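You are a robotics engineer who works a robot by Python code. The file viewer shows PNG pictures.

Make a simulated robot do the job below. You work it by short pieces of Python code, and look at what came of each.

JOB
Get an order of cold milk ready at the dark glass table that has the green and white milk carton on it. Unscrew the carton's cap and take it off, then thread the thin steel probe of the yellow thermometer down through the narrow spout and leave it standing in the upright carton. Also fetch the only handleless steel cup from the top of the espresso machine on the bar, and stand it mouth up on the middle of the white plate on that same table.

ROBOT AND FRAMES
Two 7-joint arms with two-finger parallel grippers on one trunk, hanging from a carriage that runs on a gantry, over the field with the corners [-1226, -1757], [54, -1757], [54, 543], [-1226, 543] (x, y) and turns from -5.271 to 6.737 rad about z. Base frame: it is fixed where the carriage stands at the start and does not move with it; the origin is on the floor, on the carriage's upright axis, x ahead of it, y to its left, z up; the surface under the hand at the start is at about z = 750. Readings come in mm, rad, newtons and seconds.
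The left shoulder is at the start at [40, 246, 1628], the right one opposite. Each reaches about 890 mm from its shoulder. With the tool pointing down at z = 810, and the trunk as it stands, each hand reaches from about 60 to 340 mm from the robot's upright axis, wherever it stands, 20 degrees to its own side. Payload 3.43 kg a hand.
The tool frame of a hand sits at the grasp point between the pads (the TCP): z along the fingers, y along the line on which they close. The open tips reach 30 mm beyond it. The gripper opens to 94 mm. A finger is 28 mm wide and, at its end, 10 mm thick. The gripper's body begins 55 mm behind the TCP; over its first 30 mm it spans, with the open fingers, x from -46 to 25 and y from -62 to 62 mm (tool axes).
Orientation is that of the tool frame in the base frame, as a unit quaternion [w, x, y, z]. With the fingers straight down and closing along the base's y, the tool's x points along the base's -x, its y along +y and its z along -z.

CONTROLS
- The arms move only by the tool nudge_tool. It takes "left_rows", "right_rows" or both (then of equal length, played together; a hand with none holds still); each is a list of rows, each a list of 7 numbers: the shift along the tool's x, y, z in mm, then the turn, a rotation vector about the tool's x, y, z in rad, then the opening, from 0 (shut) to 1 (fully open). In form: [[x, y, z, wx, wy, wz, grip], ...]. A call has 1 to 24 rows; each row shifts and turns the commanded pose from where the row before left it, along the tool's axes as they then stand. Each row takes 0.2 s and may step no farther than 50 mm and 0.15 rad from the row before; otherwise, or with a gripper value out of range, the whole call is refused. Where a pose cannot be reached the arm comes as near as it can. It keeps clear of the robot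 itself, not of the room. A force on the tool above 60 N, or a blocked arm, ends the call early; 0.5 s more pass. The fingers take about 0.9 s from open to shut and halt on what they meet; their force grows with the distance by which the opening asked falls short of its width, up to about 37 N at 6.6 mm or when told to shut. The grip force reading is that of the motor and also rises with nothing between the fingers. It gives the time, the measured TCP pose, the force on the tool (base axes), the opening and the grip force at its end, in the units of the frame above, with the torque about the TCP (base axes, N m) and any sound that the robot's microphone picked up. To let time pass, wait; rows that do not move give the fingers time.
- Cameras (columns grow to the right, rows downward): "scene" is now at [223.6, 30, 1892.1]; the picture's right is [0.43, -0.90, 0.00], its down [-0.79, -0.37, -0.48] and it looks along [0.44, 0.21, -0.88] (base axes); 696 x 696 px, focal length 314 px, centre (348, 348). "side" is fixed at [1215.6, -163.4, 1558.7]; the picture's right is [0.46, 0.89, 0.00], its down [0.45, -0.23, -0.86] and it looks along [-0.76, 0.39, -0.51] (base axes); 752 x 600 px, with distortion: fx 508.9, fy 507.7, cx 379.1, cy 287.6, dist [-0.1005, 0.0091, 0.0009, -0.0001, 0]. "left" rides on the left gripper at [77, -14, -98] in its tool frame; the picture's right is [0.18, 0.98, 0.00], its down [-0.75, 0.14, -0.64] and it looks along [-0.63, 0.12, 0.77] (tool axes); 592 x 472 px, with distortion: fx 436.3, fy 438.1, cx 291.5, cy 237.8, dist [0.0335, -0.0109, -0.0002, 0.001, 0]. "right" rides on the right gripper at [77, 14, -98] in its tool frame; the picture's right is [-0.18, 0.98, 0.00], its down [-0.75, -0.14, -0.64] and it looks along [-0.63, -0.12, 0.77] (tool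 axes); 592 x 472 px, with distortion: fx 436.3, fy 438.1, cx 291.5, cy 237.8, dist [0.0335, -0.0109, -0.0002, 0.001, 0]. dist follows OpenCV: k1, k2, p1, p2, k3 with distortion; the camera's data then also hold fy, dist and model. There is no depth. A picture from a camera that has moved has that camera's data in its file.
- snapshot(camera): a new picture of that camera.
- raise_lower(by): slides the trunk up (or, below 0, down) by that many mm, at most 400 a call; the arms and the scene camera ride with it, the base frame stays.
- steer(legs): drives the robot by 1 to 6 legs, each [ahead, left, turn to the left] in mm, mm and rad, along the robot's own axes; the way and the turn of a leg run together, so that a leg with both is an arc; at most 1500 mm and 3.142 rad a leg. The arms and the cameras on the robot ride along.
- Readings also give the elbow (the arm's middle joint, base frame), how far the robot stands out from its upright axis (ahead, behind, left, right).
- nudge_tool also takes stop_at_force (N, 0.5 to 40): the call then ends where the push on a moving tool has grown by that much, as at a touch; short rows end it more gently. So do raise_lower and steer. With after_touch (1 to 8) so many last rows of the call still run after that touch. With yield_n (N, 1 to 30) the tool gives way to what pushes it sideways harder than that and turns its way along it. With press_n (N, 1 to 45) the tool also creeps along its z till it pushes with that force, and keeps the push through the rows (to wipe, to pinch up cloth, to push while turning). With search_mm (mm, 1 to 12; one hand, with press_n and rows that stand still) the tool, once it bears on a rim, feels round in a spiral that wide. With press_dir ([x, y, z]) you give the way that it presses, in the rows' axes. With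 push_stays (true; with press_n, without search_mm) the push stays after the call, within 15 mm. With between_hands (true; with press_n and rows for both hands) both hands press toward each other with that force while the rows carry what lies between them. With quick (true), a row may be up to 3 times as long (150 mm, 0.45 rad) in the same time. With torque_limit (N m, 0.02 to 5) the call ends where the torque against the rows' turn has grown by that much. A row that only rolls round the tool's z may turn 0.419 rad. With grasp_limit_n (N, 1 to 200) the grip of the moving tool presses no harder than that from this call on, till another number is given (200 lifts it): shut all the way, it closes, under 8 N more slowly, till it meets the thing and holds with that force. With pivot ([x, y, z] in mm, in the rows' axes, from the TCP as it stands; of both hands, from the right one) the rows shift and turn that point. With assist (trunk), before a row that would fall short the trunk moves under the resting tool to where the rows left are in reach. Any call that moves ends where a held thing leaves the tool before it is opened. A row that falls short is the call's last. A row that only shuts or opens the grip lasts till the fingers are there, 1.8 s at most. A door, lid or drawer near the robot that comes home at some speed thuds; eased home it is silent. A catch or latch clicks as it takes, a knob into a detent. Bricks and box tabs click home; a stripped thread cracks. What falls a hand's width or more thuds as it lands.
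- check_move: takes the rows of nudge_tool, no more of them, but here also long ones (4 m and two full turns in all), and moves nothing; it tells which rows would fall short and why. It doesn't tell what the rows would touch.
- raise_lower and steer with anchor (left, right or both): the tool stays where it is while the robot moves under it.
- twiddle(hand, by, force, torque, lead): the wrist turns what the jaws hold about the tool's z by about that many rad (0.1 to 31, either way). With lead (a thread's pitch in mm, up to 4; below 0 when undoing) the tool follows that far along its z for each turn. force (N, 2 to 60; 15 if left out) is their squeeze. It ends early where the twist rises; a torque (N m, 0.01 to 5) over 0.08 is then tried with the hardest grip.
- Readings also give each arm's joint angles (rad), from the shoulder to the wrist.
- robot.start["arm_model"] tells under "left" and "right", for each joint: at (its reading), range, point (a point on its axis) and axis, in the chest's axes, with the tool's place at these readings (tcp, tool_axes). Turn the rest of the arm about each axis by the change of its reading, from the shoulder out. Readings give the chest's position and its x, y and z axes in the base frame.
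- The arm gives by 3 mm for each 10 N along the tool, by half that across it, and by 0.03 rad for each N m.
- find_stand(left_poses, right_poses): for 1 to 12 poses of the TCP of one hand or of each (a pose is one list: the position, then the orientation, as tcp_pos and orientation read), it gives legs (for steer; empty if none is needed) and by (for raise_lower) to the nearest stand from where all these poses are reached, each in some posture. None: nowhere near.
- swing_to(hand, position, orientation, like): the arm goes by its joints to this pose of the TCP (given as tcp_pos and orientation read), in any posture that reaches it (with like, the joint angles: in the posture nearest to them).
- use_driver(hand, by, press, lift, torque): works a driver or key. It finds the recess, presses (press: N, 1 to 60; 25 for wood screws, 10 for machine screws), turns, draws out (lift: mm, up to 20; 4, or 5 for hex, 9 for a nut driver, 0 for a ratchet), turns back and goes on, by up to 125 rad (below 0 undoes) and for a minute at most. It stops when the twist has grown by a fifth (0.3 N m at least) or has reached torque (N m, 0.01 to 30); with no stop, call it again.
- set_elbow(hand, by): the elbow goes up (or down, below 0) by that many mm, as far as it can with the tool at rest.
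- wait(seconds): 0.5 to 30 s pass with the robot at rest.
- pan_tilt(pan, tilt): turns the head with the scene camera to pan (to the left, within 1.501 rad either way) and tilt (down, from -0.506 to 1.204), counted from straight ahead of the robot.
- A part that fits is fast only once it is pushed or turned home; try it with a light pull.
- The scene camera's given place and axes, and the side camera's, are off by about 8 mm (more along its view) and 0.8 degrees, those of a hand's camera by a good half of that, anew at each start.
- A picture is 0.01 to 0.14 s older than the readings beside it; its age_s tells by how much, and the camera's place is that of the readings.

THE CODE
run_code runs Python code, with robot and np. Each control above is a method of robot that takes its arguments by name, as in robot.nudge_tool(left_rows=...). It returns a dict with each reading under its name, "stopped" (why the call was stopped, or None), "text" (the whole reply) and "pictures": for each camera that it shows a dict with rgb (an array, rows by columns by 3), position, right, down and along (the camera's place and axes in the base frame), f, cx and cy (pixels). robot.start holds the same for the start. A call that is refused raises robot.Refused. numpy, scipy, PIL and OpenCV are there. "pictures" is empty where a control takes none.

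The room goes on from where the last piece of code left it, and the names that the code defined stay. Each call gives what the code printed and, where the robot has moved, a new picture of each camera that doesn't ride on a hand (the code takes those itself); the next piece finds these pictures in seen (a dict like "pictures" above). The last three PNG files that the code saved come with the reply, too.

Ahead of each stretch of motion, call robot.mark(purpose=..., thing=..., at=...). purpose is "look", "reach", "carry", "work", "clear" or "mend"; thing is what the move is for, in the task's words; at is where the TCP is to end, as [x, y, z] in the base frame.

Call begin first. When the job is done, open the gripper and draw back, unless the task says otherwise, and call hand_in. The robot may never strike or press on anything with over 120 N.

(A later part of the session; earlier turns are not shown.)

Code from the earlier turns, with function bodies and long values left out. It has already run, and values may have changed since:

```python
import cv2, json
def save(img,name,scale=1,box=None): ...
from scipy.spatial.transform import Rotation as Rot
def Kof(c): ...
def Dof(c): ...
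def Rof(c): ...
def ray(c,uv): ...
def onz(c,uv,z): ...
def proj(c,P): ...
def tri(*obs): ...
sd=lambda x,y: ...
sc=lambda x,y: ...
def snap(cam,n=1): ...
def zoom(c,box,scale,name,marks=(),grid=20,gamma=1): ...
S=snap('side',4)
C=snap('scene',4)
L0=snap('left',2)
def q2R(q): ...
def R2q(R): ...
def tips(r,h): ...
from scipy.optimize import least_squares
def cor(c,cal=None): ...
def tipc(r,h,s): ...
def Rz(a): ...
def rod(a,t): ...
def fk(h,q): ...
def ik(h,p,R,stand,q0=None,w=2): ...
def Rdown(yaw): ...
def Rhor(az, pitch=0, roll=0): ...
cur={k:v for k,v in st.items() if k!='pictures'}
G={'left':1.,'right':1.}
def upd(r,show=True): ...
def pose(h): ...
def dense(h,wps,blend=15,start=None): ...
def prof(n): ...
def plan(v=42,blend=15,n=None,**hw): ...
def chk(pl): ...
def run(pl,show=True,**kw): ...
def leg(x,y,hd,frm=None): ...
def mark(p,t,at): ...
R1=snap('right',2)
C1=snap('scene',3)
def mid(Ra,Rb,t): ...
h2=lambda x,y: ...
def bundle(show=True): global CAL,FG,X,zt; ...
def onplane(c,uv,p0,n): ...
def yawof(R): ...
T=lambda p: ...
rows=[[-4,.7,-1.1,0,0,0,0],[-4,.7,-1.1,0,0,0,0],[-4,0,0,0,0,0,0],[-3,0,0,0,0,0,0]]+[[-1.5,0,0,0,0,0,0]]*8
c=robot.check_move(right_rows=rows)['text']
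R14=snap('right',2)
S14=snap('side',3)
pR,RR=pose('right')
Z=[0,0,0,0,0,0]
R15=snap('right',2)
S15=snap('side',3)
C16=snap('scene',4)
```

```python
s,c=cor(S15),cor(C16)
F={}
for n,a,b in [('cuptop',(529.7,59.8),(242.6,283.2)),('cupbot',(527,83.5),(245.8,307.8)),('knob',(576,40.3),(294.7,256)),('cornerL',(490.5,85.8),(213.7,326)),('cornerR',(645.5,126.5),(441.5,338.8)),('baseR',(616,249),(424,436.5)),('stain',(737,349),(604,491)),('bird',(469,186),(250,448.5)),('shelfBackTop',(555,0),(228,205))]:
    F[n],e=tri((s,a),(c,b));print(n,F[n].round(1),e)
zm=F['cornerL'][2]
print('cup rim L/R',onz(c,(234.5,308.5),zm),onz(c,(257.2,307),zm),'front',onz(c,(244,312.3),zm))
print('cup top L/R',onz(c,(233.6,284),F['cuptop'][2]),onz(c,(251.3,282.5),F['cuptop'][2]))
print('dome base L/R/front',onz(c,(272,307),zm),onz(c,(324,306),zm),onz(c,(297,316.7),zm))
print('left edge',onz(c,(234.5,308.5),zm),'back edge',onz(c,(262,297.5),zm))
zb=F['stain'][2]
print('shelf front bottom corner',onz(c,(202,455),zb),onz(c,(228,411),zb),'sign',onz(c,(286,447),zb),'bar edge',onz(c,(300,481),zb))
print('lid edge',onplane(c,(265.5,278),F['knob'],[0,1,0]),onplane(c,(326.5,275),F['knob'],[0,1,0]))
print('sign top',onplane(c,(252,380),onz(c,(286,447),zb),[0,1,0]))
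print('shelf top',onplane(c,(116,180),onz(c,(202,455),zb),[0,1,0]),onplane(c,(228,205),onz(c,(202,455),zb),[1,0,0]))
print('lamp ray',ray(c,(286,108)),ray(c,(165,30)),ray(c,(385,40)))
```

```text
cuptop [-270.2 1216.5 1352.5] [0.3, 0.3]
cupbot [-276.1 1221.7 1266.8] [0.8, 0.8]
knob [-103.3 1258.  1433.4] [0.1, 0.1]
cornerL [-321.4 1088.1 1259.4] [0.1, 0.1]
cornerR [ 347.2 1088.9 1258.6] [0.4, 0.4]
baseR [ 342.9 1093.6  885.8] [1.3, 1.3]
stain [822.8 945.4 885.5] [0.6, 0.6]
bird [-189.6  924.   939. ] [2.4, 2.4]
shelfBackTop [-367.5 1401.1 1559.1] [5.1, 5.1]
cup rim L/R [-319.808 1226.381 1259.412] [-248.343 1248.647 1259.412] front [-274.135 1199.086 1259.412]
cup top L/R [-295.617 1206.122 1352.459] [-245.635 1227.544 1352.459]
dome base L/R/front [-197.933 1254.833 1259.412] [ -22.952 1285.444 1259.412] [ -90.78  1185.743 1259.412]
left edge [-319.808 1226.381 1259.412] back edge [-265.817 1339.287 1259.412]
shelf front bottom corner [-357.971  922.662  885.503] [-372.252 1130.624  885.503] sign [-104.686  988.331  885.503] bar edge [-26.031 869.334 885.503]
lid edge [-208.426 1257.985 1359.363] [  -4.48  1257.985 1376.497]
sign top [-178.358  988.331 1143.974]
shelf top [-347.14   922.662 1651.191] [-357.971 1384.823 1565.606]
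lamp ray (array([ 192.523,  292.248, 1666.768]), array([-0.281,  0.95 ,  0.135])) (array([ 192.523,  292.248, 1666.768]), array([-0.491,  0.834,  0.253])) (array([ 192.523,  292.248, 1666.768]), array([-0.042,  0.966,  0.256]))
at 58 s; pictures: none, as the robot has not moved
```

```python
def contour(c,seed,thr):
    g=c['rgb'].astype(float).min(2);g=cv2.resize(g,None,fx=4,fy=4,interpolation=cv2.INTER_LINEAR)
    n,lab=cv2.connectedComponents((g>thr).astype(np.uint8));m=(lab==lab[seed[1]*4,seed[0]*4]).astype(np.uint8)
    ct=max(cv2.findContours(m,cv2.RETR_EXTERNAL,cv2.CHAIN_APPROX_NONE)[0],key=len)[:,0,:].astype(float)
    ct=(ct+.5)/4-.5;H,W=c['rgb'].shape[:2]
    ct=ct[(ct[:,0]>2)&(ct[:,1]>2)&(ct[:,0]<W-3)&(ct[:,1]<H-3)];return ct[::max(1,len(ct)//60)]
cs=[(L0,contour(L0,(250,60),130)),(C,contour(C,(290,374),125)),(C1,contour(C1,(360,404),125)),(R1,contour(R1,(500,20),130))]
ct=contour(S,(490,390),120);cs.append((S,ct[((ct[:,1]<385)|((ct[:,0]>480)&(ct[:,1]<400))|((ct[:,0]>478)&(ct[:,0]<520)&(ct[:,1]>415)&(ct[:,1]<430)))]))
RY=[[ray(cor(c),uv) for uv in ct] for c,ct in cs]
def f(x): return np.array([np.linalg.norm((o+d*(x[2]-o[2])/d[2])[:2]-x[:2])-x[3] for rs in RY for o,d in rs])
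s=least_squares(f,[560,440,770,100],loss='soft_l1');PL=s.x;print('plate',PL,np.std(s.fun))
cup=np.array([-276,1224,1260.]);azc=np.radians(107);thA=np.radians(45);thB=np.radians(65)
RA=Rhor(azc,thA);gA=cup+[0,0,62]-RA[:,2]*12
def frame(z,x):
    z=np.array(z,float);z/=np.linalg.norm(z);x=np.array(x,float);x-=z*(x@z);x/=np.linalg.norm(x);return np.array([x,np.cross(z,x),z]).T
for stand in [(50,380,.8,1540),(50,330,.8,1540),(0,360,.9,1540),(30,400,.65,1540)]:
    print(stand);B=Rz(stand[2]);o=np.array([stand[0],stand[1],stand[3]])
    hA=B@frame([1,-1,0],[-1,-1,0]);hp=o+B@[520,20,-300]
    zB=[np.cos(thB),np.sin(thB),0]
    sh=o+B@[40,-246,0];azp=np.arctan2(PL[1]-sh[1],PL[0]-sh[0])
    for nm,h,p,R,q0 in [('pick','left',gA,RA,[.5,.8,.5,1.2,0,-1,0]),('prepick','left',gA+[45,-150,45],RA,[.5,.8,.5,1.2,0,-1,0]),('hA','left',hp,hA,[.2,.4,-.5,1.7,0,0,-1.2]),('hA2','left',hp,hA,[.2,.4,-.5,1.7,0,0,1.8]),
       ('hB up','right',hp+B@[0,-55,0],B@frame(zB,[1,0,0]),[.2,.4,-.5,1.7,0,0,-1.2]),('place up','right',[PL[0],PL[1],840],Rhor(azp,thB,np.pi),[.2,.2,-.2,1,0,-1,-2.5]),('place up2','right',[PL[0],PL[1],840],Rhor(azp+.8,thB,np.pi),[.2,.2,-.2,1,0,-1,-2.5])]:
        q,e,mg,pts=ik(h,p,R,stand,q0); print('  ',nm,q.round(2),round(e,1),round(mg,2),pts[3].round())
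```

```text
plate [562.023 438.411 768.634 107.637] 1.1391523147144882
(50, 380, 0.8, 1540)
   pick [ 0.23  0.61  0.99  1.57 -0.62 -1.39  0.67] 0.0 0.62 [-200.  786. 1289.]
   prepick [ 0.06  0.36  0.92  2.21  0.22 -1.76 -0.02] 0.0 0.25 [-176.  706. 1233.]
   hA [ 1.58  0.39 -2.57  1.69  0.89 -0.42 -3.  ] 86.2 0.0 [  43.  889. 1518.]
   hA2 [ 0.03  0.32 -0.44  1.86 -0.32 -0.07  1.92] 0.0 0.65 [-139.  674. 1215.]
   hB up [ 0.39  0.66 -0.8   1.73 -0.3   0.3  -0.89] 0.0 0.79 [ 480.  196. 1289.]
   place up [ 0.3   0.74 -1.24  1.27 -0.09 -0.61 -1.57] 0.0 1.14 [ 465.  158. 1285.]
   place up2 [ 0.5   0.81 -1.54  1.18 -0.16 -0.13 -2.07] 0.0 0.93 [ 502.  170. 1317.]
(50, 330, 0.8, 1540)
   pick [ 0.25  0.8   0.83  1.33 -0.67 -1.24  0.87] 0.0 0.76 [-234.  764. 1333.]
   prepick [ 0.15  0.42  0.89  2.05  0.14 -1.69  0.04] 0.0 0.31 [-169.  689. 1247.]
   hA [ 1.58  0.39 -2.57  1.69  0.89 -0.42 -3.  ] 86.2 0.0 [  43.  839. 1518.]
   hA2 [ 0.03  0.32 -0.44  1.86 -0.32 -0.07  1.92] 0.0 0.65 [-139.  624. 1215.]
   hB up [ 0.39  0.66 -0.8   1.73 -0.3   0.3  -0.89] 0.0 0.79 [ 480.  146. 1289.]
   place up [ 0.4   0.66 -1.29  1.18 -0.15 -0.58 -1.62] 0.0 1.06 [ 468.  145. 1279.]
   place up2 [ 0.6   0.71 -1.59  1.08 -0.23 -0.09 -2.1 ] 0.0 0.9 [ 505.  162. 1311.]
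(0, 360, 0.9, 1540)
   pick [ 0.35  0.7   0.59  1.47 -0.64 -1.35  0.94] 0.0 0.66 [-280.  774. 1315.]
   prepick [ 0.12  0.46  0.6   2.13  0.1  -1.75  0.32] 0.0 0.25 [-259.  696. 1249.]
   hA [ 1.58  0.39 -2.57  1.69  0.89 -0.42 -3.  ] 86.2 0.0 [ -58.  866. 1518.]
   hA2 [ 0.03  0.32 -0.44  1.86 -0.32 -0.07  1.92] 0.0 0.65 [-218.  634. 1215.]
   hB up [ 0.39  0.66 -0.8   1.73 -0.3   0.3  -0.89] 0.0 0.79 [ 447.  219. 1289.]
   place up [ 0.3   0.77 -1.16  1.18 -0.15 -0.56 -1.46] 0.0 1.14 [ 441.  174. 1292.]
   place up2 [ 0.48  0.84 -1.48  1.08 -0.16 -0.07 -1.98] 0.0 1.02 [ 473.  186. 1321.]
(30, 400, 0.65, 1540)
   pick [ 0.24  0.48  1.08  1.73  0.57 -1.47 -0.51] 0.0 0.54 [-130.  816. 1265.]
   prepick [-0.04  0.29  1.14  2.33  0.28 -1.8  -0.12] 0.0 0.19 [-162.  720. 1224.]
   hA [ 1.58  0.39 -2.57  1.69  0.89 -0.42 -3.  ] 86.2 0.0 [  99.  904. 1518.]
   hA2 [ 0.03  0.32 -0.44  1.86 -0.32 -0.07  1.92] 0.0 0.65 [-113.  719. 1215.]
   hB up [ 0.39  0.66 -0.8   1.73 -0.3   0.3  -0.89] 0.0 0.79 [ 428.  153. 1289.]
   place up [ 0.42  0.64 -1.29  1.14 -0.17 -0.56 -1.61] 0.0 1.04 [ 419.  164. 1278.]
   place up2 [ 0.62  0.68 -1.6   1.03 -0.24 -0.06 -2.1 ] 0.0 0.9 [ 456.  177. 1310.]
at 58 s; pictures: none, as the robot has not moved
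```

```python
stand2=(50,330,.8,1540);B2=Rz(.8);o2=np.array([50,330,1540.])
def hand_frames(B,o,rot,pos):
    Bh=B@Rz(rot); return o+B@np.array(pos,float),Bh@frame([1,-1,0],[-1,-1,0]),Bh@frame([0,1,0],[1,0,0])
for rot in (0,-.2,-.35):
  for pos in ([500,20,-300],[460,10,-330]):
    hp,hA,hB=hand_frames(B2,o2,rot,pos)
    for nm,h,p,R,q0 in [('hA','left',hp,hA,[.2,.4,-.5,1.7,0,0,1.8]),('hB','right',hp-hB[:,2]*85,hB,[.2,.4,-.5,1.7,0,0,-1.2])]:
        q,e,mg,pts=ik(h,p,R,stand2,q0); print(rot,pos,nm,q.round(2),round(e,1),round(mg,2),pts[3].round())
print(ik('right',[562,438,855],Rdown(np.pi+.6),stand2,[.2,.2,-.2,1,0,-1,-2.5])[:3])
azc=np.radians(102);RA=Rhor(azc,thA);gA=cup+[0,0,69]-RA[:,2]*12
prepick=gA-135*np.array([np.cos(azc),np.sin(azc),0])+[0,0,55]
B1=np.array(cur['chest axes']).T;o1=np.array(cur['chest position']);print(B1)
to1=lambda p,R:(o1+B1@B2.T@(p-o2),B1@B2.T@R)
hp,hA,hB=hand_frames(B2,o2,-.25,[480,15,-310])
lp,lR=to1(prepick,RA);rp,rR=to1(hp-hB[:,2]*200,hB);print(lp,rp)
pL,RL=pose('left');pR,RR=pose('right')
pl=plan(left=[(pL-RL[:,2]*100,None),((540,450,1020),mid(RL,lR,.3)),((400,760,1140),mid(RL,lR,.7)),(lp,lR,.88)],right=[(pR-RR[:,2]*60,None),(rp,rR,1.)],blend=20,v=46);chk(pl)
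```

```text
0 [500, 20, -300] hA [-0.02  0.34 -0.45  1.92 -0.29 -0.08  1.91] 0.0 0.6 [-155.  617. 1216.]
0 [500, 20, -300] hB [ 0.72  0.74 -1.07  1.49 -0.54  0.81 -0.9 ] 0.0 0.92 [ 535.  177. 1348.]
0 [460, 10, -330] hA [-0.09  0.4  -0.55  1.94 -0.16 -0.02  1.86] 0.0 0.58 [-184.  608. 1220.]
0 [460, 10, -330] hB [ 0.6   0.79 -1.04  1.56 -0.53  0.8  -0.97] 0.0 0.94 [ 525.  147. 1337.]
-0.2 [500, 20, -300] hA [ 0.06  0.35 -0.37  1.83 -0.57  0.04  1.97] 0.0 0.68 [-141.  640. 1221.]
-0.2 [500, 20, -300] hB [ 0.47  0.78 -0.86  1.7  -0.44  0.56 -0.88] 0.0 0.81 [ 507.  129. 1319.]
-0.2 [460, 10, -330] hA [-0.04  0.38 -0.42  1.87 -0.49  0.07  1.9 ] 0.0 0.65 [-169.  619. 1219.]
-0.2 [460, 10, -330] hB [ 0.34  0.82 -0.84  1.75 -0.41  0.57 -0.95] 0.0 0.76 [ 493.   99. 1314.]
-0.35 [500, 20, -300] hA [ 0.17  0.41 -0.41  1.75 -0.69  0.16  2.02] 0.0 0.76 [-132.  675. 1234.]
-0.35 [500, 20, -300] hB [ 0.3   0.78 -0.75  1.84 -0.35  0.38 -0.89] 0.0 0.68 [ 481.  102. 1301.]
-0.35 [460, 10, -330] hA [ 0.05  0.42 -0.43  1.8  -0.63  0.18  1.95] 0.0 0.72 [-157.  651. 1227.]
-0.35 [460, 10, -330] hB [ 0.21  0.84 -0.81  1.88 -0.25  0.42 -0.94] 0.0 0.64 [ 475.   72. 1307.]
(array([ 0.607,  0.529, -1.211,  0.911, -0.862, -0.462, -1.319]), np.float64(0.002820678403979825), np.float64(0.6043047341595296))
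[[ 0.968 -0.251  0.   ]
 [ 0.251  0.968  0.   ]
 [ 0.     0.     1.   ]]
[ 188.321  954.764 1208.785] [ 511.728   92.046 1046.3  ]
rows 24 every row is in reach
at 58 s; pictures: scene, side
```

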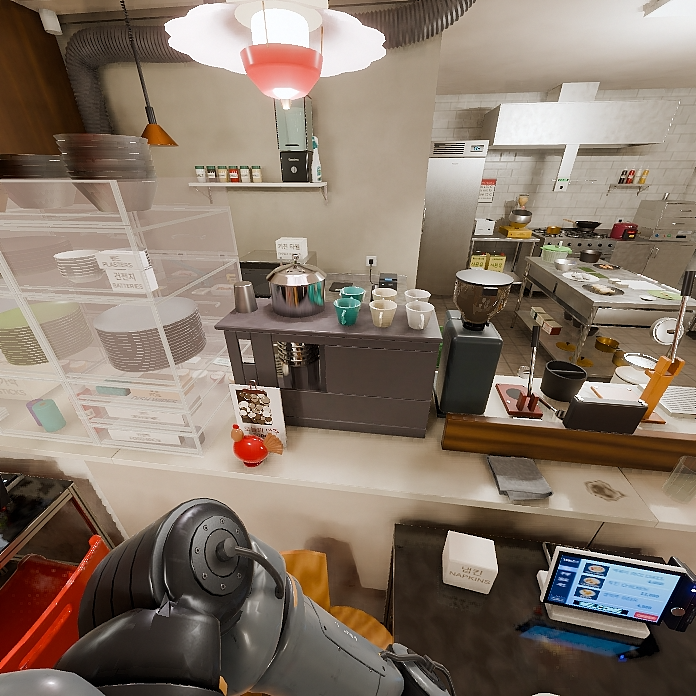

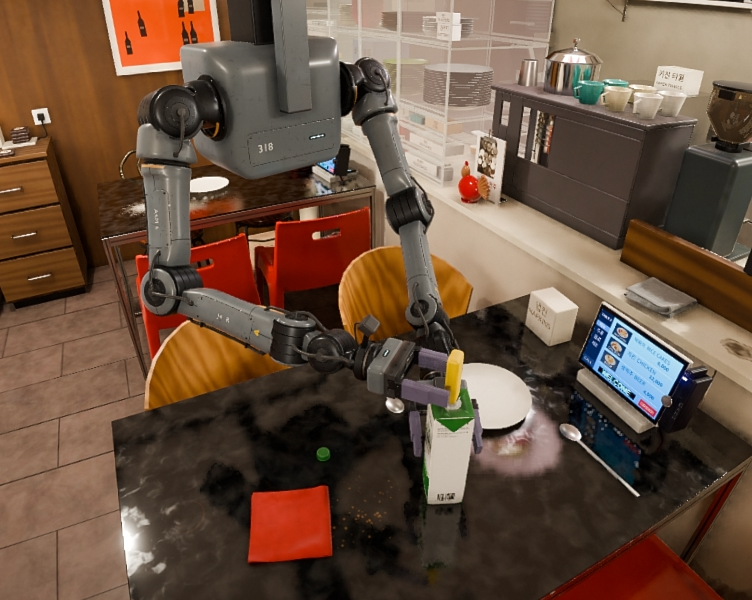

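```python
mark('clear','milk carton and yellow thermometer',lp)
r=run(pl)
if not r['stopped']:
    mark('reach','handleless steel cup',lp+[0,0,184])
    upd(robot.raise_lower(by=1540-cur['chest position'][2]))
C17=snap('scene',3)
```

```text
t 64.0 stopped: None | base [48.5, 159.6, 0.253] chest [49.3, 156.9, 1355.3]
  left [189.2, 954.4, 1210.4] F [0.3, -0.1, 0.5] T [-0.01, -0.01, -0.03] w 81.8 0.1 q [-0.824, 1.175, 1.309, 1.847, -1.471, -0.721, 2.243]
  right [511.5, 92.2, 1046.7] F [0.6, 0.5, 0.5] T [0.02, 0.03, -0.02] w 93.1 0.0 q [-0.012, 0.749, -0.168, 1.775, -0.925, 0.607, -1.131]
   ["left joints allow a turn about the tool's z of: [5.236, -0.698]", "right joints allow a turn about the tool's z of: [4.189, -2.094]"]
t 66.7 stopped: None | base [48.5, 159.6, 0.253] chest [49.6, 156.3, 1541.5]
  left [189.2, 954.8, 1392.3] F [0.1, -0.2, 0.4] T [0.0, -0.02, 0.0] w 81.8 0.1 q [-0.836, 1.173, 1.309, 1.848, -1.457, -0.721, 2.239]
  right [510.3, 92.6, 1231.3] F [-0.8, 0.4, 0.0] T [0.0, 0.04, -0.01] w 93.1 0.1 q [-0.01, 0.74, -0.166, 1.768, -0.937, 0.604, -1.143]
   []
at 67 s; pictures: scene, side
```

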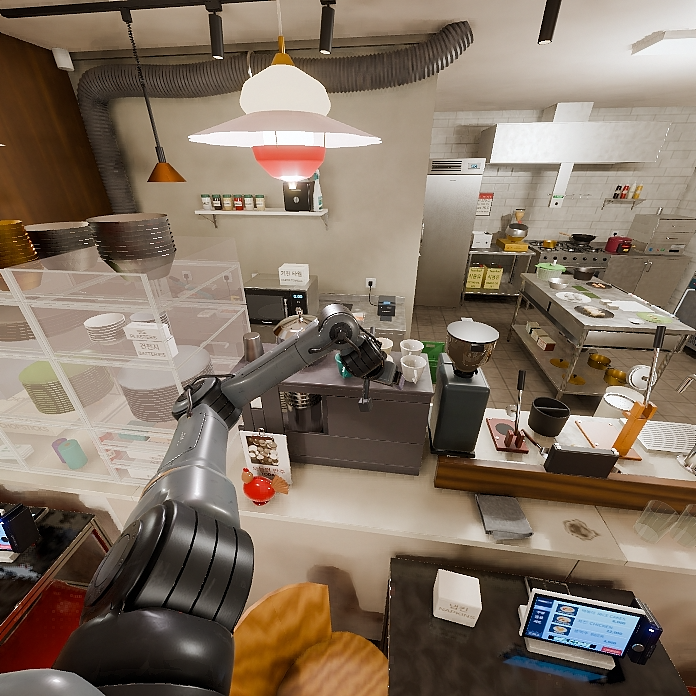

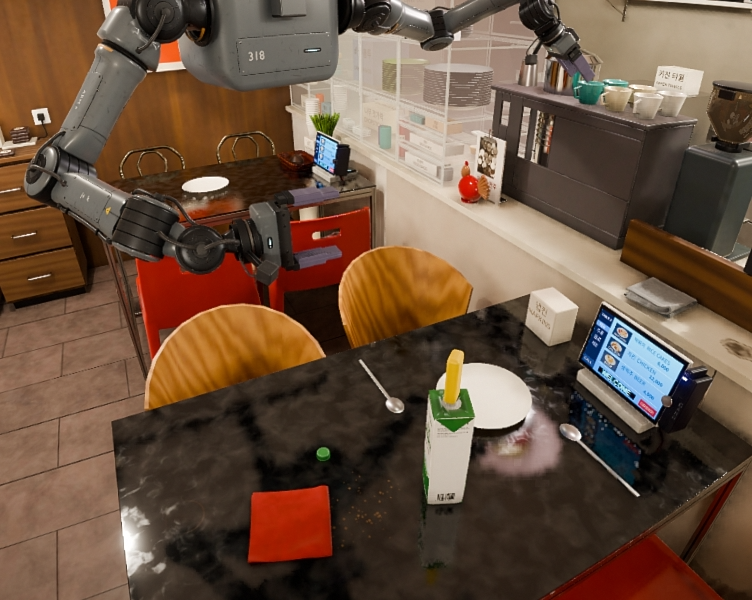

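```python
print('lamp tip',tri((cor(C16),(286,108)),(cor(C17),(292,188))),'edges',tri((cor(C16),(166,32)),(cor(C17),(188,137))),tri((cor(C16),(385,42)),(cor(C17),(382,141))))
print('shelf top corner',tri((cor(C16),(116,180)),(cor(C17),(141,274))))
print(cur['left_elbow'],cur['stands out'])
q=np.array(cur['left_joint angles']);print((fk('left',q)[2]@B2.T+o2).round())
qp,e,mg,pts=ik('left',prepick,RA,stand2,[.15,.42,.89,2,.14,-1.69,0]);print(qp,e,mg,pts.round())
qg,e,mg,pts=ik('left',gA,RA,stand2,qp);print(qg,e,mg,pts.round())
```

```text
lamp tip (array([ -99.987, 1279.704, 1807.117]), [0.7, 0.7]) edges (array([-307.823, 1143.731, 1922.307]), [0.3, 0.3]) (array([ 152.827, 1243.634, 1915.173]), [1.2, 1.2])
shelf top corner (array([-351.924,  920.345, 1651.452]), [5.1, 5.1])
[-122.2, 701.6, 1465.4] [503.0, 102.0, 790.0, 549.0]
[[ -46.  479. 1540.]
 [ -99.  530. 1540.]
 [-186.  574. 1514.]
 [-381.  705. 1465.]
 [-252.  925. 1591.]
 [-216.  952. 1527.]
 [-224.  991. 1488.]]
[ 0.3    0.424  0.963  1.971  0.135 -1.702 -0.177] 0.012172998147620812 0.3051537825807984 [[ -46.  479. 1540.]
 [ -99.  530. 1540.]
 [-110.  579. 1452.]
 [-142.  719. 1260.]
 [-195.  909. 1466.]
 [-218.  952. 1527.]
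 [-226.  990. 1488.]]
[ 0.683  0.513  0.899  1.335  0.666 -1.266 -0.826] 0.003362814536179882 0.7410138208898778 [[ -46.  479. 1540.]
 [ -99.  530. 1540.]
 [ -96.  605. 1471.]
 [ -98.  800. 1333.]
 [-182. 1044. 1453.]
 [-246. 1084. 1472.]
 [-254. 1122. 1433.]]
at 67 s; pictures: none, as the robot has not moved
```

```python
mark('reach','handleless steel cup',prepick)
upd(robot.set_elbow(hand='left',by=-200))
q=np.array(cur['left_joint angles']);print((fk('left',q)[2]@B2.T+o2).round())
```

```text
t 67.2 stopped: None | base [48.5, 159.6, 0.253] chest [49.6, 156.3, 1541.6]
  left [189.2, 954.3, 1394.4] F [0.3, 0.1, -0.6] T [0.02, 0.02, 0.0] w 81.8 0.0 q [-0.836, 1.173, 1.309, 1.848, -1.461, -0.719, 2.241]
  right [510.2, 92.5, 1231.4] F [0.1, 0.2, -0.3] T [-0.01, -0.03, 0.01] w 93.1 0.1 q [-0.01, 0.74, -0.164, 1.768, -0.935, 0.602, -1.143]
   ['left hand out of reach, approached as far as the arm can: row 1']
[[ -46.  479. 1540.]
 [ -99.  530. 1540.]
 [-186.  574. 1514.]
 [-381.  705. 1465.]
 [-252.  925. 1591.]
 [-217.  952. 1527.]
 [-225.  990. 1488.]]
at 67 s; pictures: scene, side
```

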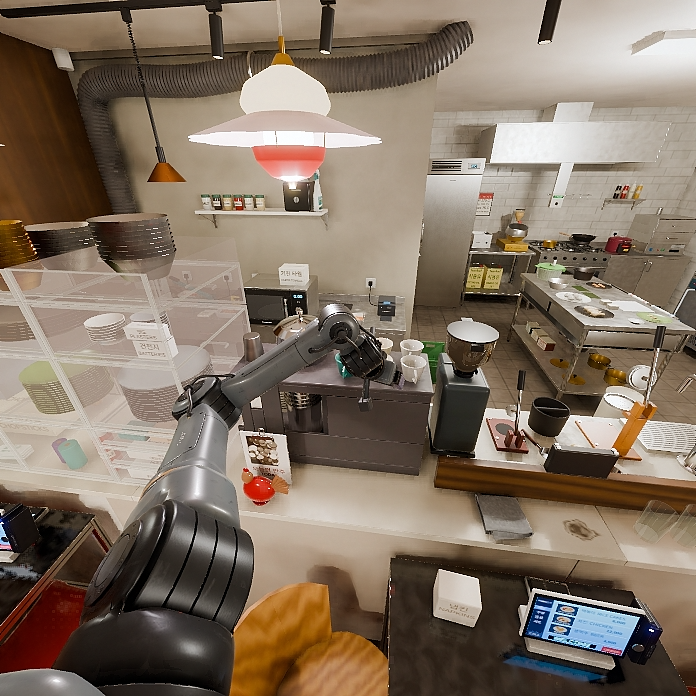

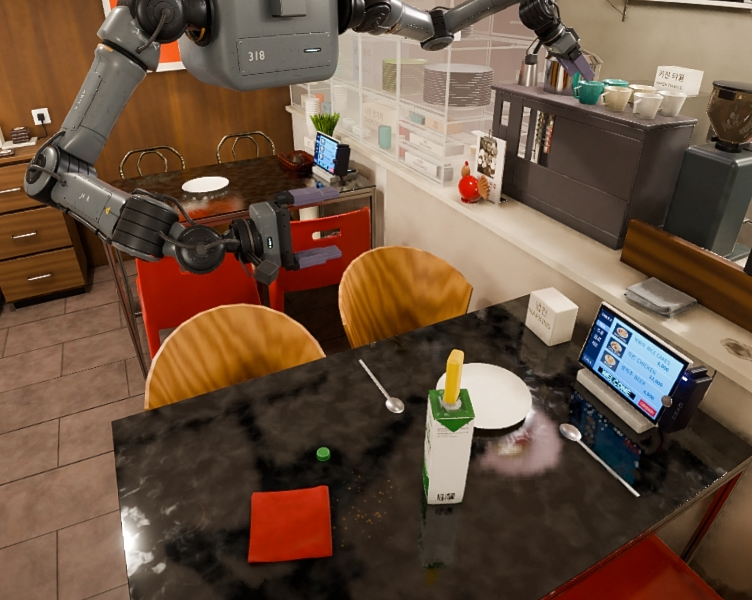

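```python
B1=np.array(cur['chest axes']).T;o1=np.array(cur['chest position'])
q0=np.array(cur['left_joint angles'])
for t in np.linspace(0,1,9):
    a,b,pp=fk('left',q0+(qp-q0)*t);print((B1@a+o1).round(),(B1@(a+b@[77,-14,-98])+o1).round(),(B1@pp[3]+o1).round(),(B1@b[:,2]).round(2))
```

```text
[ 189.  953. 1393.] [ 162.  832. 1409.] [-124.  700. 1466.] [ 0.23  0.67 -0.71]
[ 192.  979. 1423.] [ 159.  858. 1415.] [-128.  688. 1433.] [ 0.29  0.77 -0.57]
[ 183. 1000. 1449.] [ 154.  881. 1423.] [-122.  675. 1398.] [ 0.28  0.85 -0.44]
[ 166. 1013. 1465.] [ 145.  895. 1428.] [-107.  661. 1362.] [ 0.21  0.91 -0.37]
[ 147. 1019. 1468.] [ 136.  900. 1429.] [ -83.  648. 1330.] [ 0.13  0.93 -0.35]
[ 135. 1016. 1457.] [ 130.  895. 1425.] [ -49.  634. 1302.] [ 0.06  0.91 -0.4 ]
[ 135. 1004. 1437.] [ 132.  880. 1418.] [  -9.  619. 1280.] [ 0.05  0.86 -0.5 ]
[ 152.  983. 1413.] [ 142.  858. 1412.] [  37.  604. 1266.] [ 0.1   0.78 -0.61]
[ 188.  954. 1394.] [ 160.  833. 1409.] [  87.  589. 1262.] [ 0.23  0.67 -0.71]
at 67 s; pictures: none, as the robot has not moved
```

```python
pL,RL=pose('left')
r=upd(robot.swing_to(hand='left',position=[float(x) for x in pL],orientation=R2q(RL),like=[float(x) for x in qp]))
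if np.abs(np.array(cur['left_joint angles'])-qp).max()<.4:
    upd(robot.steer(legs=[leg(40,330,.8)]))
L18=snap('left',3);C18=snap('scene',3);S18=snap('side',3)
save(L18['rgb'],'a.png',2)
```

```text
Traceback (most recent call last):
  File "code37", line 3, in <module>
    r=upd(robot.swing_to(hand='left',position=[float(x) for x in pL],orientation=R2q(RL),like=[float(x) for x in qp]))
          ~~~~~~~~~~~~~~^^^^^^^^^^^^^^^^^^^^^^^^^^^^^^^^^^^^^^^^^^^^^^^^^^^^^^^^^^^^^^^^^^^^^^^^^^^^^^^^^^^^^^^^^^^^^
Refused: it found no way there; nothing moved
at 67 s; pictures: scene, side
```

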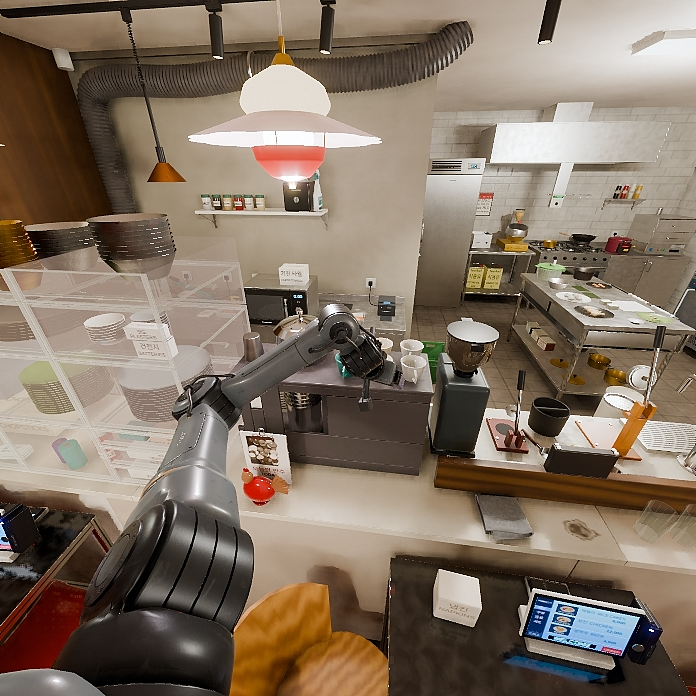

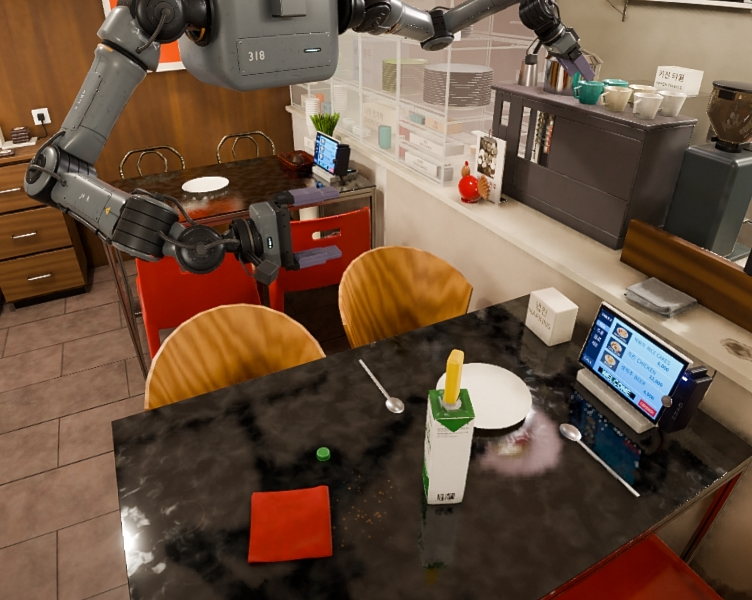

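```python
def ik5(h,p,R,stand,q0,q5):
    x,y,hd,z=stand;B=Rz(hd);o=np.array([x,y,z]);pl_=B.T@(np.array(p)-o);Rl=B.T@R
    def f(q):
        a,b,_=fk(h,q); return np.concatenate([a-pl_,300*Rot.from_matrix(Rl.T@b).as_rotvec(),[100*(q[4]-q5)]])
    s=least_squares(f,q0);return s.x,np.linalg.norm(s.fun),fk(h,s.x)[2]@B.T+o
for P in (prepick,gA):
    q=qp.copy() if P is prepick else qg.copy()
    for q5 in [.6,.3,0,-.3,-.6,-.9,-1.1,-1.3,-1.45,-1.55]:
        q,e,pts=ik5('left',P,RA,stand2,q,q5);print(q.round(2),round(e,1),pts[3].round(),pts[4].round())
    print()
pL,RL=pose('left')
chk(plan(left=[(pL+B1@B2.T@(gA-prepick),RL)]))
```

```text
[ 0.22  0.51  0.84  1.95  0.6  -1.72 -0.45] 0.0 [-176.  719. 1267.] [-177.  919. 1469.]
[ 0.27  0.45  0.92  1.97  0.3  -1.71 -0.27] 0.0 [-154.  718. 1262.] [-188.  912. 1467.]
[ 0.33  0.41  1.    1.97  0.   -1.7  -0.1 ] 0.0 [-133.  721. 1261.] [-201.  907. 1465.]
[ 0.4   0.38  1.08  1.97 -0.3  -1.71  0.08] 0.0 [-115.  729. 1264.] [-215.  905. 1465.]
[ 0.48  0.36  1.15  1.95 -0.6  -1.72  0.26] 0.0 [ -97.  741. 1273.] [-228.  904. 1466.]
[ 0.57  0.35  1.22  1.92 -0.9  -1.75  0.43] 0.0 [ -81.  757. 1287.] [-242.  907. 1468.]
[ 0.64  0.35  1.27  1.9  -1.1  -1.78  0.55] 0.0 [ -70.  769. 1299.] [-250.  910. 1469.]
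[ 0.73  0.35  1.32  1.87 -1.3  -1.82  0.65] 0.0 [ -57.  783. 1316.] [-257.  914. 1470.]
[ 0.81  0.35  1.36  1.85 -1.45 -1.87  0.72] 0.0 [ -46.  794. 1332.] [-261.  919. 1471.]
[ 0.87  0.35  1.39  1.83 -1.55 -1.91  0.75] 0.0 [ -38.  802. 1345.] [-263.  922. 1470.]

[ 0.65  0.52  0.89  1.35  0.6  -1.28 -0.74] 0.0 [-105.  796. 1328.] [-185. 1041. 1448.]
[ 0.54  0.55  0.9   1.38  0.3  -1.33 -0.4 ] 0.0 [-130.  783. 1314.] [-204. 1029. 1436.]
[ 0.47  0.59  0.92  1.39  0.   -1.34 -0.08] 0.0 [-152.  774. 1309.] [-226. 1021. 1431.]
[ 0.41  0.64  0.93  1.38 -0.3  -1.33  0.24] 0.0 [-175.  770. 1311.] [-250. 1016. 1433.]
[ 0.34  0.72  0.92  1.35 -0.6  -1.28  0.58] 0.0 [-205.  769. 1322.] [-274. 1017. 1443.]
[ 0.22  0.88  0.84  1.29 -0.9  -1.15  1.02] 0.0 [-253.  768. 1351.] [-296. 1024. 1468.]
[-0.02  1.13  0.69  1.25 -1.05 -0.87  1.49] 6.3 [-309.  765. 1413.] [-297. 1034. 1507.]
[ 0.03  1.11  0.71  1.25 -1.11 -0.91  1.49] 22.9 [-304.  768. 1409.] [-299. 1034. 1513.]
[ 0.07  1.1   0.72  1.25 -1.16 -0.95  1.49] 35.2 [-299.  771. 1406.] [-301. 1033. 1517.]
[ 0.1   1.08  0.73  1.25 -1.2  -0.98  1.49] 43.3 [-295.  772. 1403.] [-302. 1032. 1520.]

rows 6 every row is in reach
at 67 s; pictures: scene, side
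```

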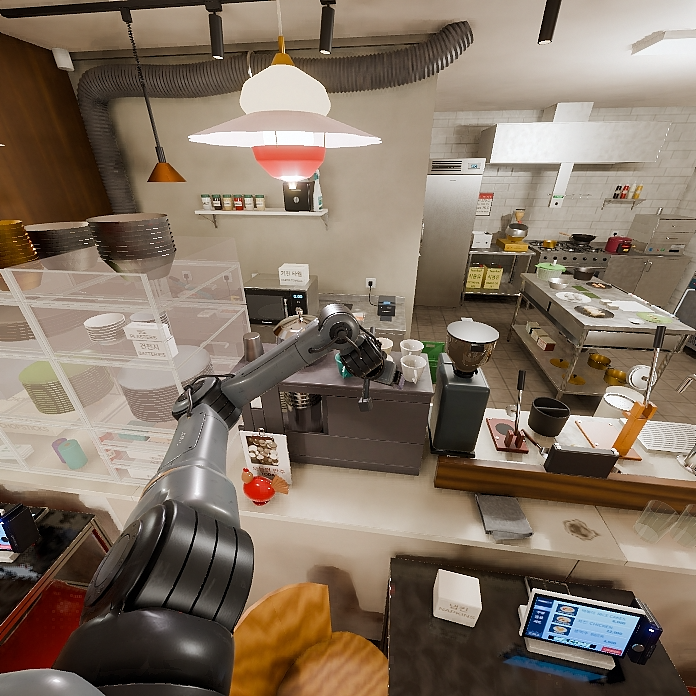

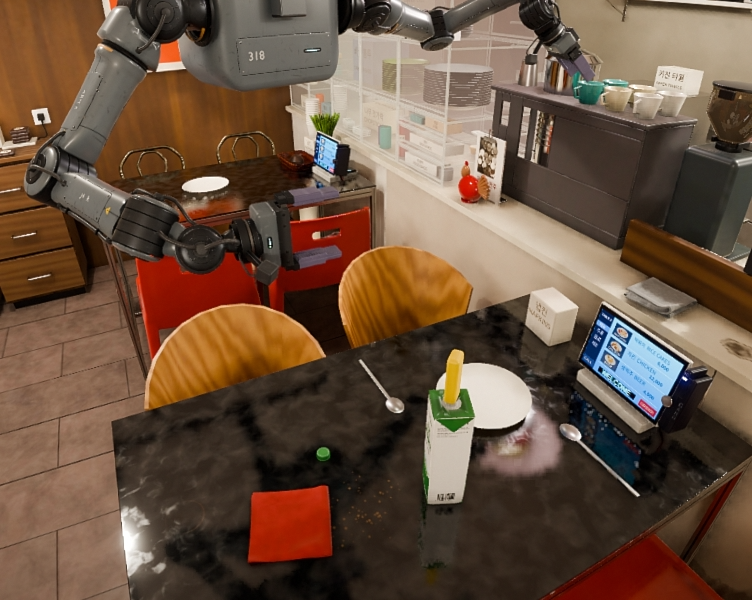

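```python
stand2=(45,240,.8,1541);o2=np.array([45,240,1541.])
qp,e,mg,pts=ik('left',prepick,RA,stand2,[.4,.55,.9,1.6,0,-1.4,0]);print(qp,e,mg,pts[3:6].round())
qg,e,mg,pts=ik('left',gA,RA,stand2,qp);print(qg,e,mg,pts[3:6].round())
print(ik('right',[562,438,855],Rdown(np.pi+.6),stand2,[.2,.2,-.2,1,0,-1,-2.5])[:3])
lp,lR=to1(prepick,RA);print(lp)
q0=np.array(cur['left_joint angles'])
for t in np.linspace(0,1,5):
    a,b,pp=fk('left',q0+(qp-q0)*t);print((B1@a+o1).round(),(B1@pp[3]+o1).round())
try: r=upd(robot.swing_to(hand='left',position=[float(x) for x in lp+[0,0,10]],orientation=R2q(lR),like=[float(x) for x in qp]))
except robot.Refused as ex: print('refused',ex)
```

```text
[ 0.459  0.571  0.77   1.613  0.471 -1.541 -0.402] 0.007415199128852839 0.4657073593397867 [[-150.  682. 1306.]
 [-177.  907. 1478.]
 [-218.  952. 1527.]]
[ 0.986  0.679  0.835  0.776  0.519 -0.971 -0.72 ] 0.0008075220962987251 0.7410092201135187 [[-116.  758. 1421.]
 [-191. 1029. 1469.]
 [-246. 1084. 1472.]]
(array([ 0.6  ,  0.19 , -0.646,  0.49 , -0.704, -0.771, -1.924]), np.float64(0.022834122364325988), np.float64(0.4550543343836795))
[ 238.826 1028.483 1393.085]
[ 189.  953. 1393.] [-124.  700. 1466.]
[ 196. 1022. 1452.] [-112.  683. 1403.]
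[ 166. 1064. 1469.] [ -64.  667. 1345.]
[ 165. 1068. 1433.] [  15.  652. 1308.]
[ 239. 1028. 1393.] [ 112.  635. 1306.]
t 73.5 stopped: None | base [48.5, 159.6, 0.253] chest [49.6, 156.9, 1539.4]
  left [237.2, 1027.9, 1403.3] F [-0.1, 0.3, -1.2] T [0.0, 0.01, -0.03] w 81.8 0.0 q [1.321, 0.312, 1.143, 1.475, 1.319, -0.773, -2.004]
  right [511.6, 92.2, 1230.5] F [0.3, -0.4, 0.7] T [-0.02, -0.02, 0.02] w 93.1 0.1 q [-0.012, 0.742, -0.159, 1.775, -0.937, 0.602, -1.136]
   []
at 74 s; pictures: scene, side
```

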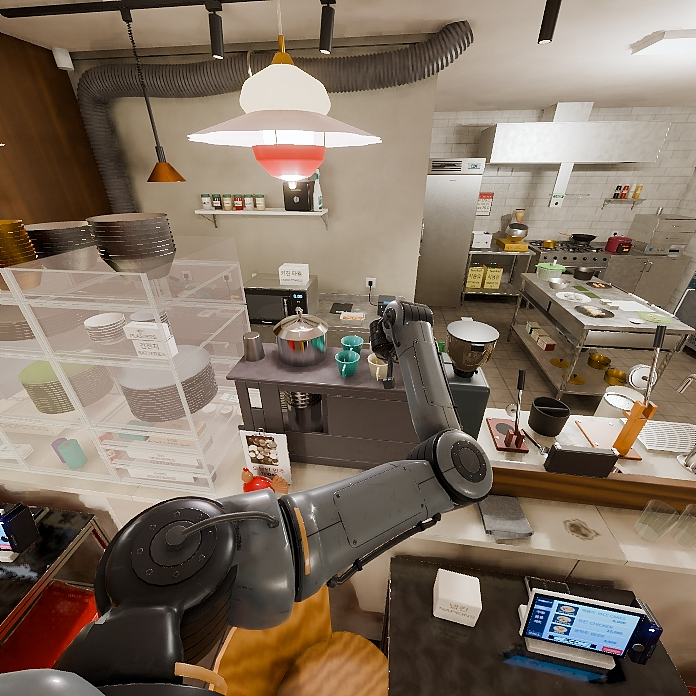

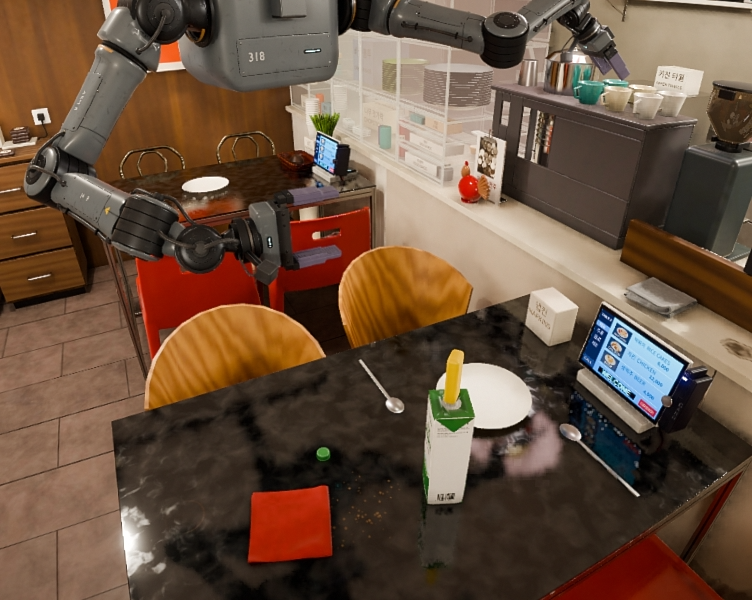

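```python
S18=snap('side',3)
zoom(np.vstack([S15['rgb'][30:130,490:720],S18['rgb'][30:130,490:720]]),(0,0,230,200),5,'a.png',grid=0)
def longrows(h,poses,g,start=None):
    p,R=start or pose(h);rows=[]
    for P,Rn in poses:
        rows.append([float(x) for x in list(R.T@(np.array(P)-p))+list(Rot.from_matrix(R.T@Rn).as_rotvec())]+[g]);p,R=np.array(P),Rn
    return rows
B1=np.array(cur['chest axes']).T;o1=np.array(cur['chest position'])
hp,hA,hB=hand_frames(B2,o2,-.25,[480,15,-310]);print(hp,Rot.from_matrix(RA.T@hA).as_rotvec(),Rot.from_matrix(hA@RA.T).as_rotvec())
chain=[(gA,RA),(gA+[0,0,40],RA),(prepick+[20,-30,10],RA)]
print(robot.check_move(left_rows=longrows('left',[to1(*w) for w in chain],.88))['text'])
for w in [[(hp,hA)],[(np.array([50,920,1350]),Rhor(1.1,.3,0)),(hp,hA)],[(np.array([50,920,1300]),Rhor(1.1,.1,-.6)),(np.array([300,800,1230]),Rhor(.4,0,-1.2)),(hp,hA)]]:
    print(robot.check_move(left_rows=longrows('left',[to1(*x) for x in chain+w],.88))['text'])
print(Rot.from_matrix(Rhor(.8-.25-np.pi/4,0,0).T@hA).as_rotvec())
```

```text
[ 368.659  594.782 1231.   ] [ 1.631  0.955 -0.28 ] [-0.653 -1.52  -0.955]
every row is in reach
left hand would fall short: row 4 (row 4: joint 5, 7 at its end (1 is at the shoulder); short by 373.0 mm and 0.925 rad; another posture of the arm reaches the last pose; with assist the robot looks for a place from which the rows are in reach)
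left hand would fall short: row 5 (row 5: joint 2, 7 at its end (1 is at the shoulder); short by 434.0 mm and 1.676 rad; another posture of the arm reaches the last pose; with assist the robot looks for a place from which the rows are in reach)
left hand would fall short: row 5, 6 (row 5: joint 2, 3 at its end (1 is at the shoulder); short by 72.0 mm and 0.227 rad; another posture of the arm reaches the last pose; with assist the robot looks for a place from which the rows are in reach)
[ 0.    -0.    -1.571]
at 74 s; pictures: scene, side, a.png
```

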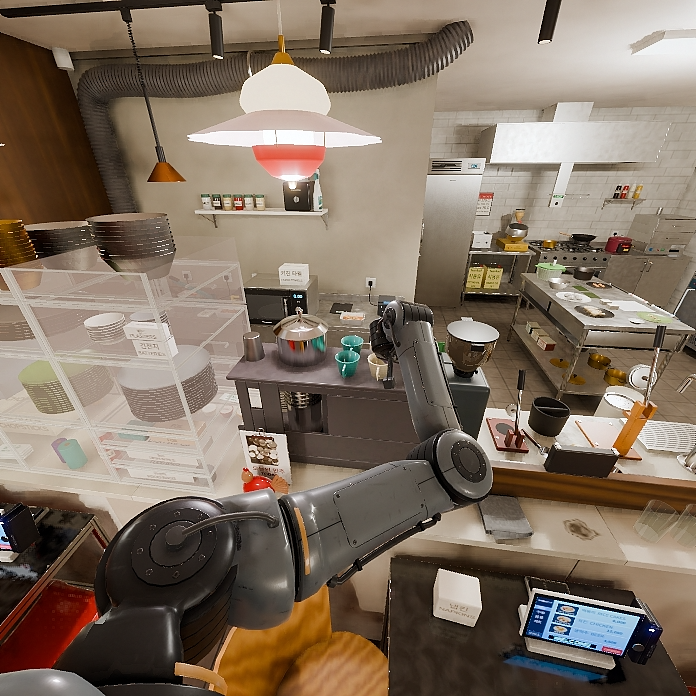

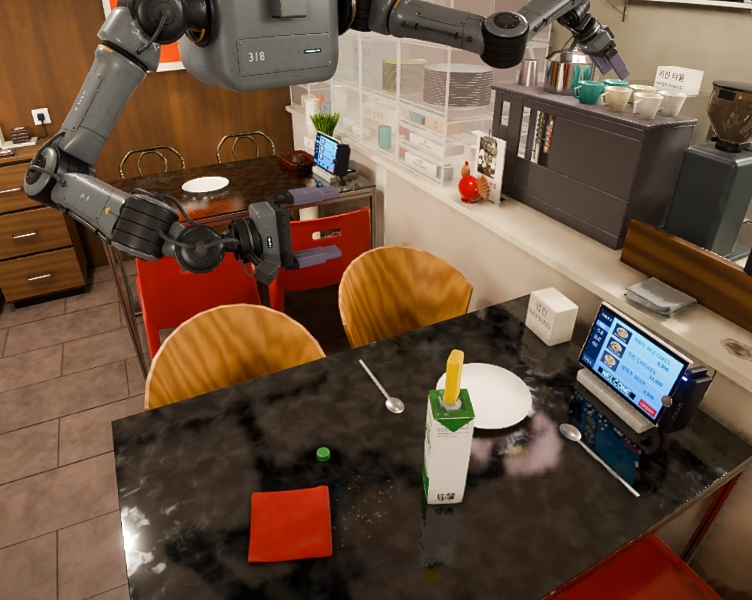

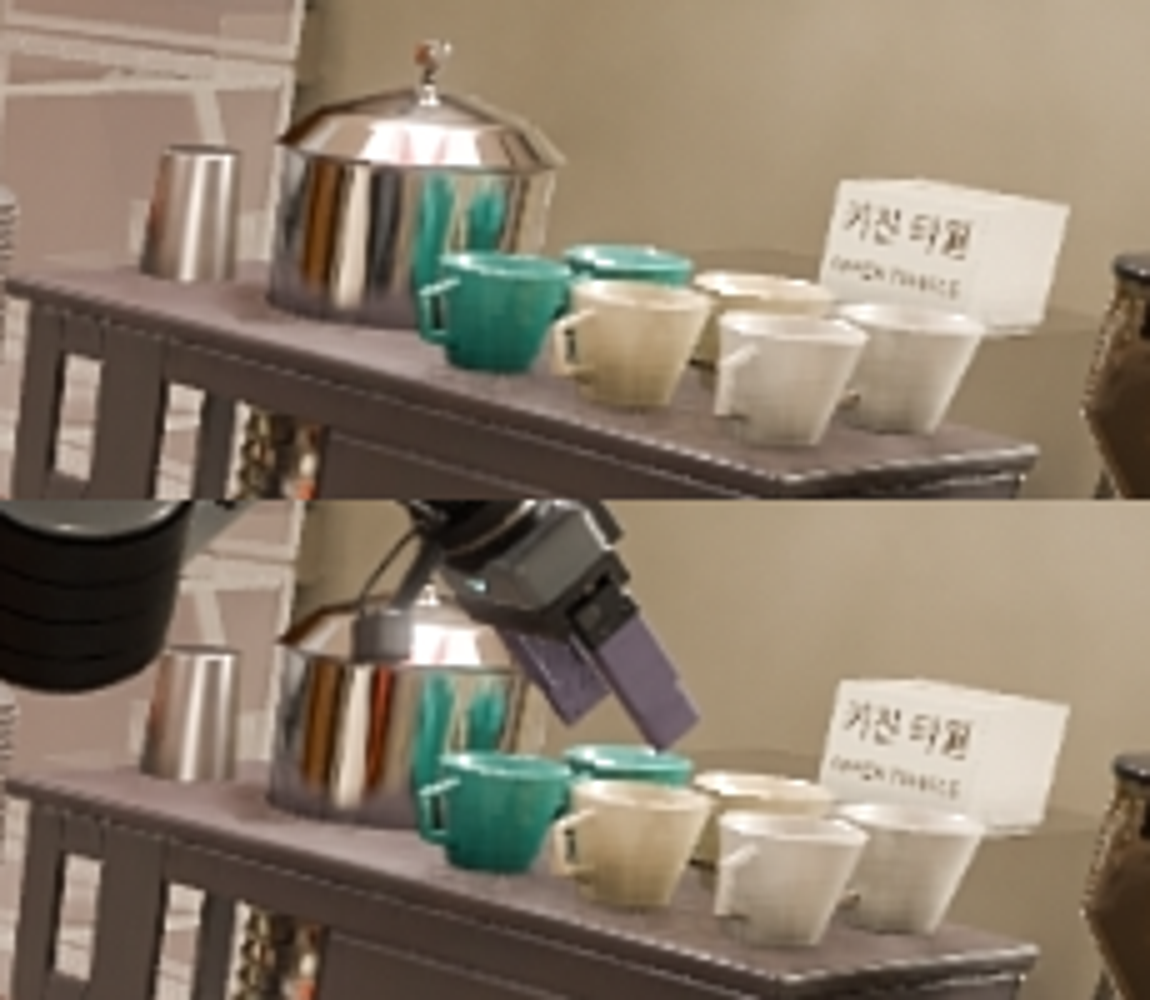

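```python
mark('reach','handleless steel cup',prepick)
upd(robot.steer(legs=[leg(44,243,.79)]))
L19=snap('left',3);C19=snap('scene',3);S19=snap('side',3)
save(L19['rgb'],'a.png',2);print(pose('left'),cur['left_elbow'])
```

```text
t 75.7 stopped: None | base [43.6, 241.7, 0.789] chest [43.3, 239.9, 1539.3]
  left [-241.7, 1087.1, 1403.7] F [-0.5, 0.3, 0.3] T [-0.03, -0.02, 0.0] w 81.8 0.0 q [1.321, 0.312, 1.143, 1.471, 1.319, -0.773, -2.004]
  right [473.2, 420.8, 1232.0] F [-0.4, 0.2, 0.1] T [-0.04, 0.0, 0.0] w 93.1 0.1 q [-0.012, 0.742, -0.159, 1.775, -0.937, 0.602, -1.136]
   []
(array([-241.7, 1087.1, 1403.7]), array([[ 0.139, -0.98 , -0.142],
       [-0.693, -0.199,  0.693],
       [-0.708,  0.001, -0.707]])) [18.5, 751.9, 1474.5]
at 76 s; pictures: scene, side, a.png
```

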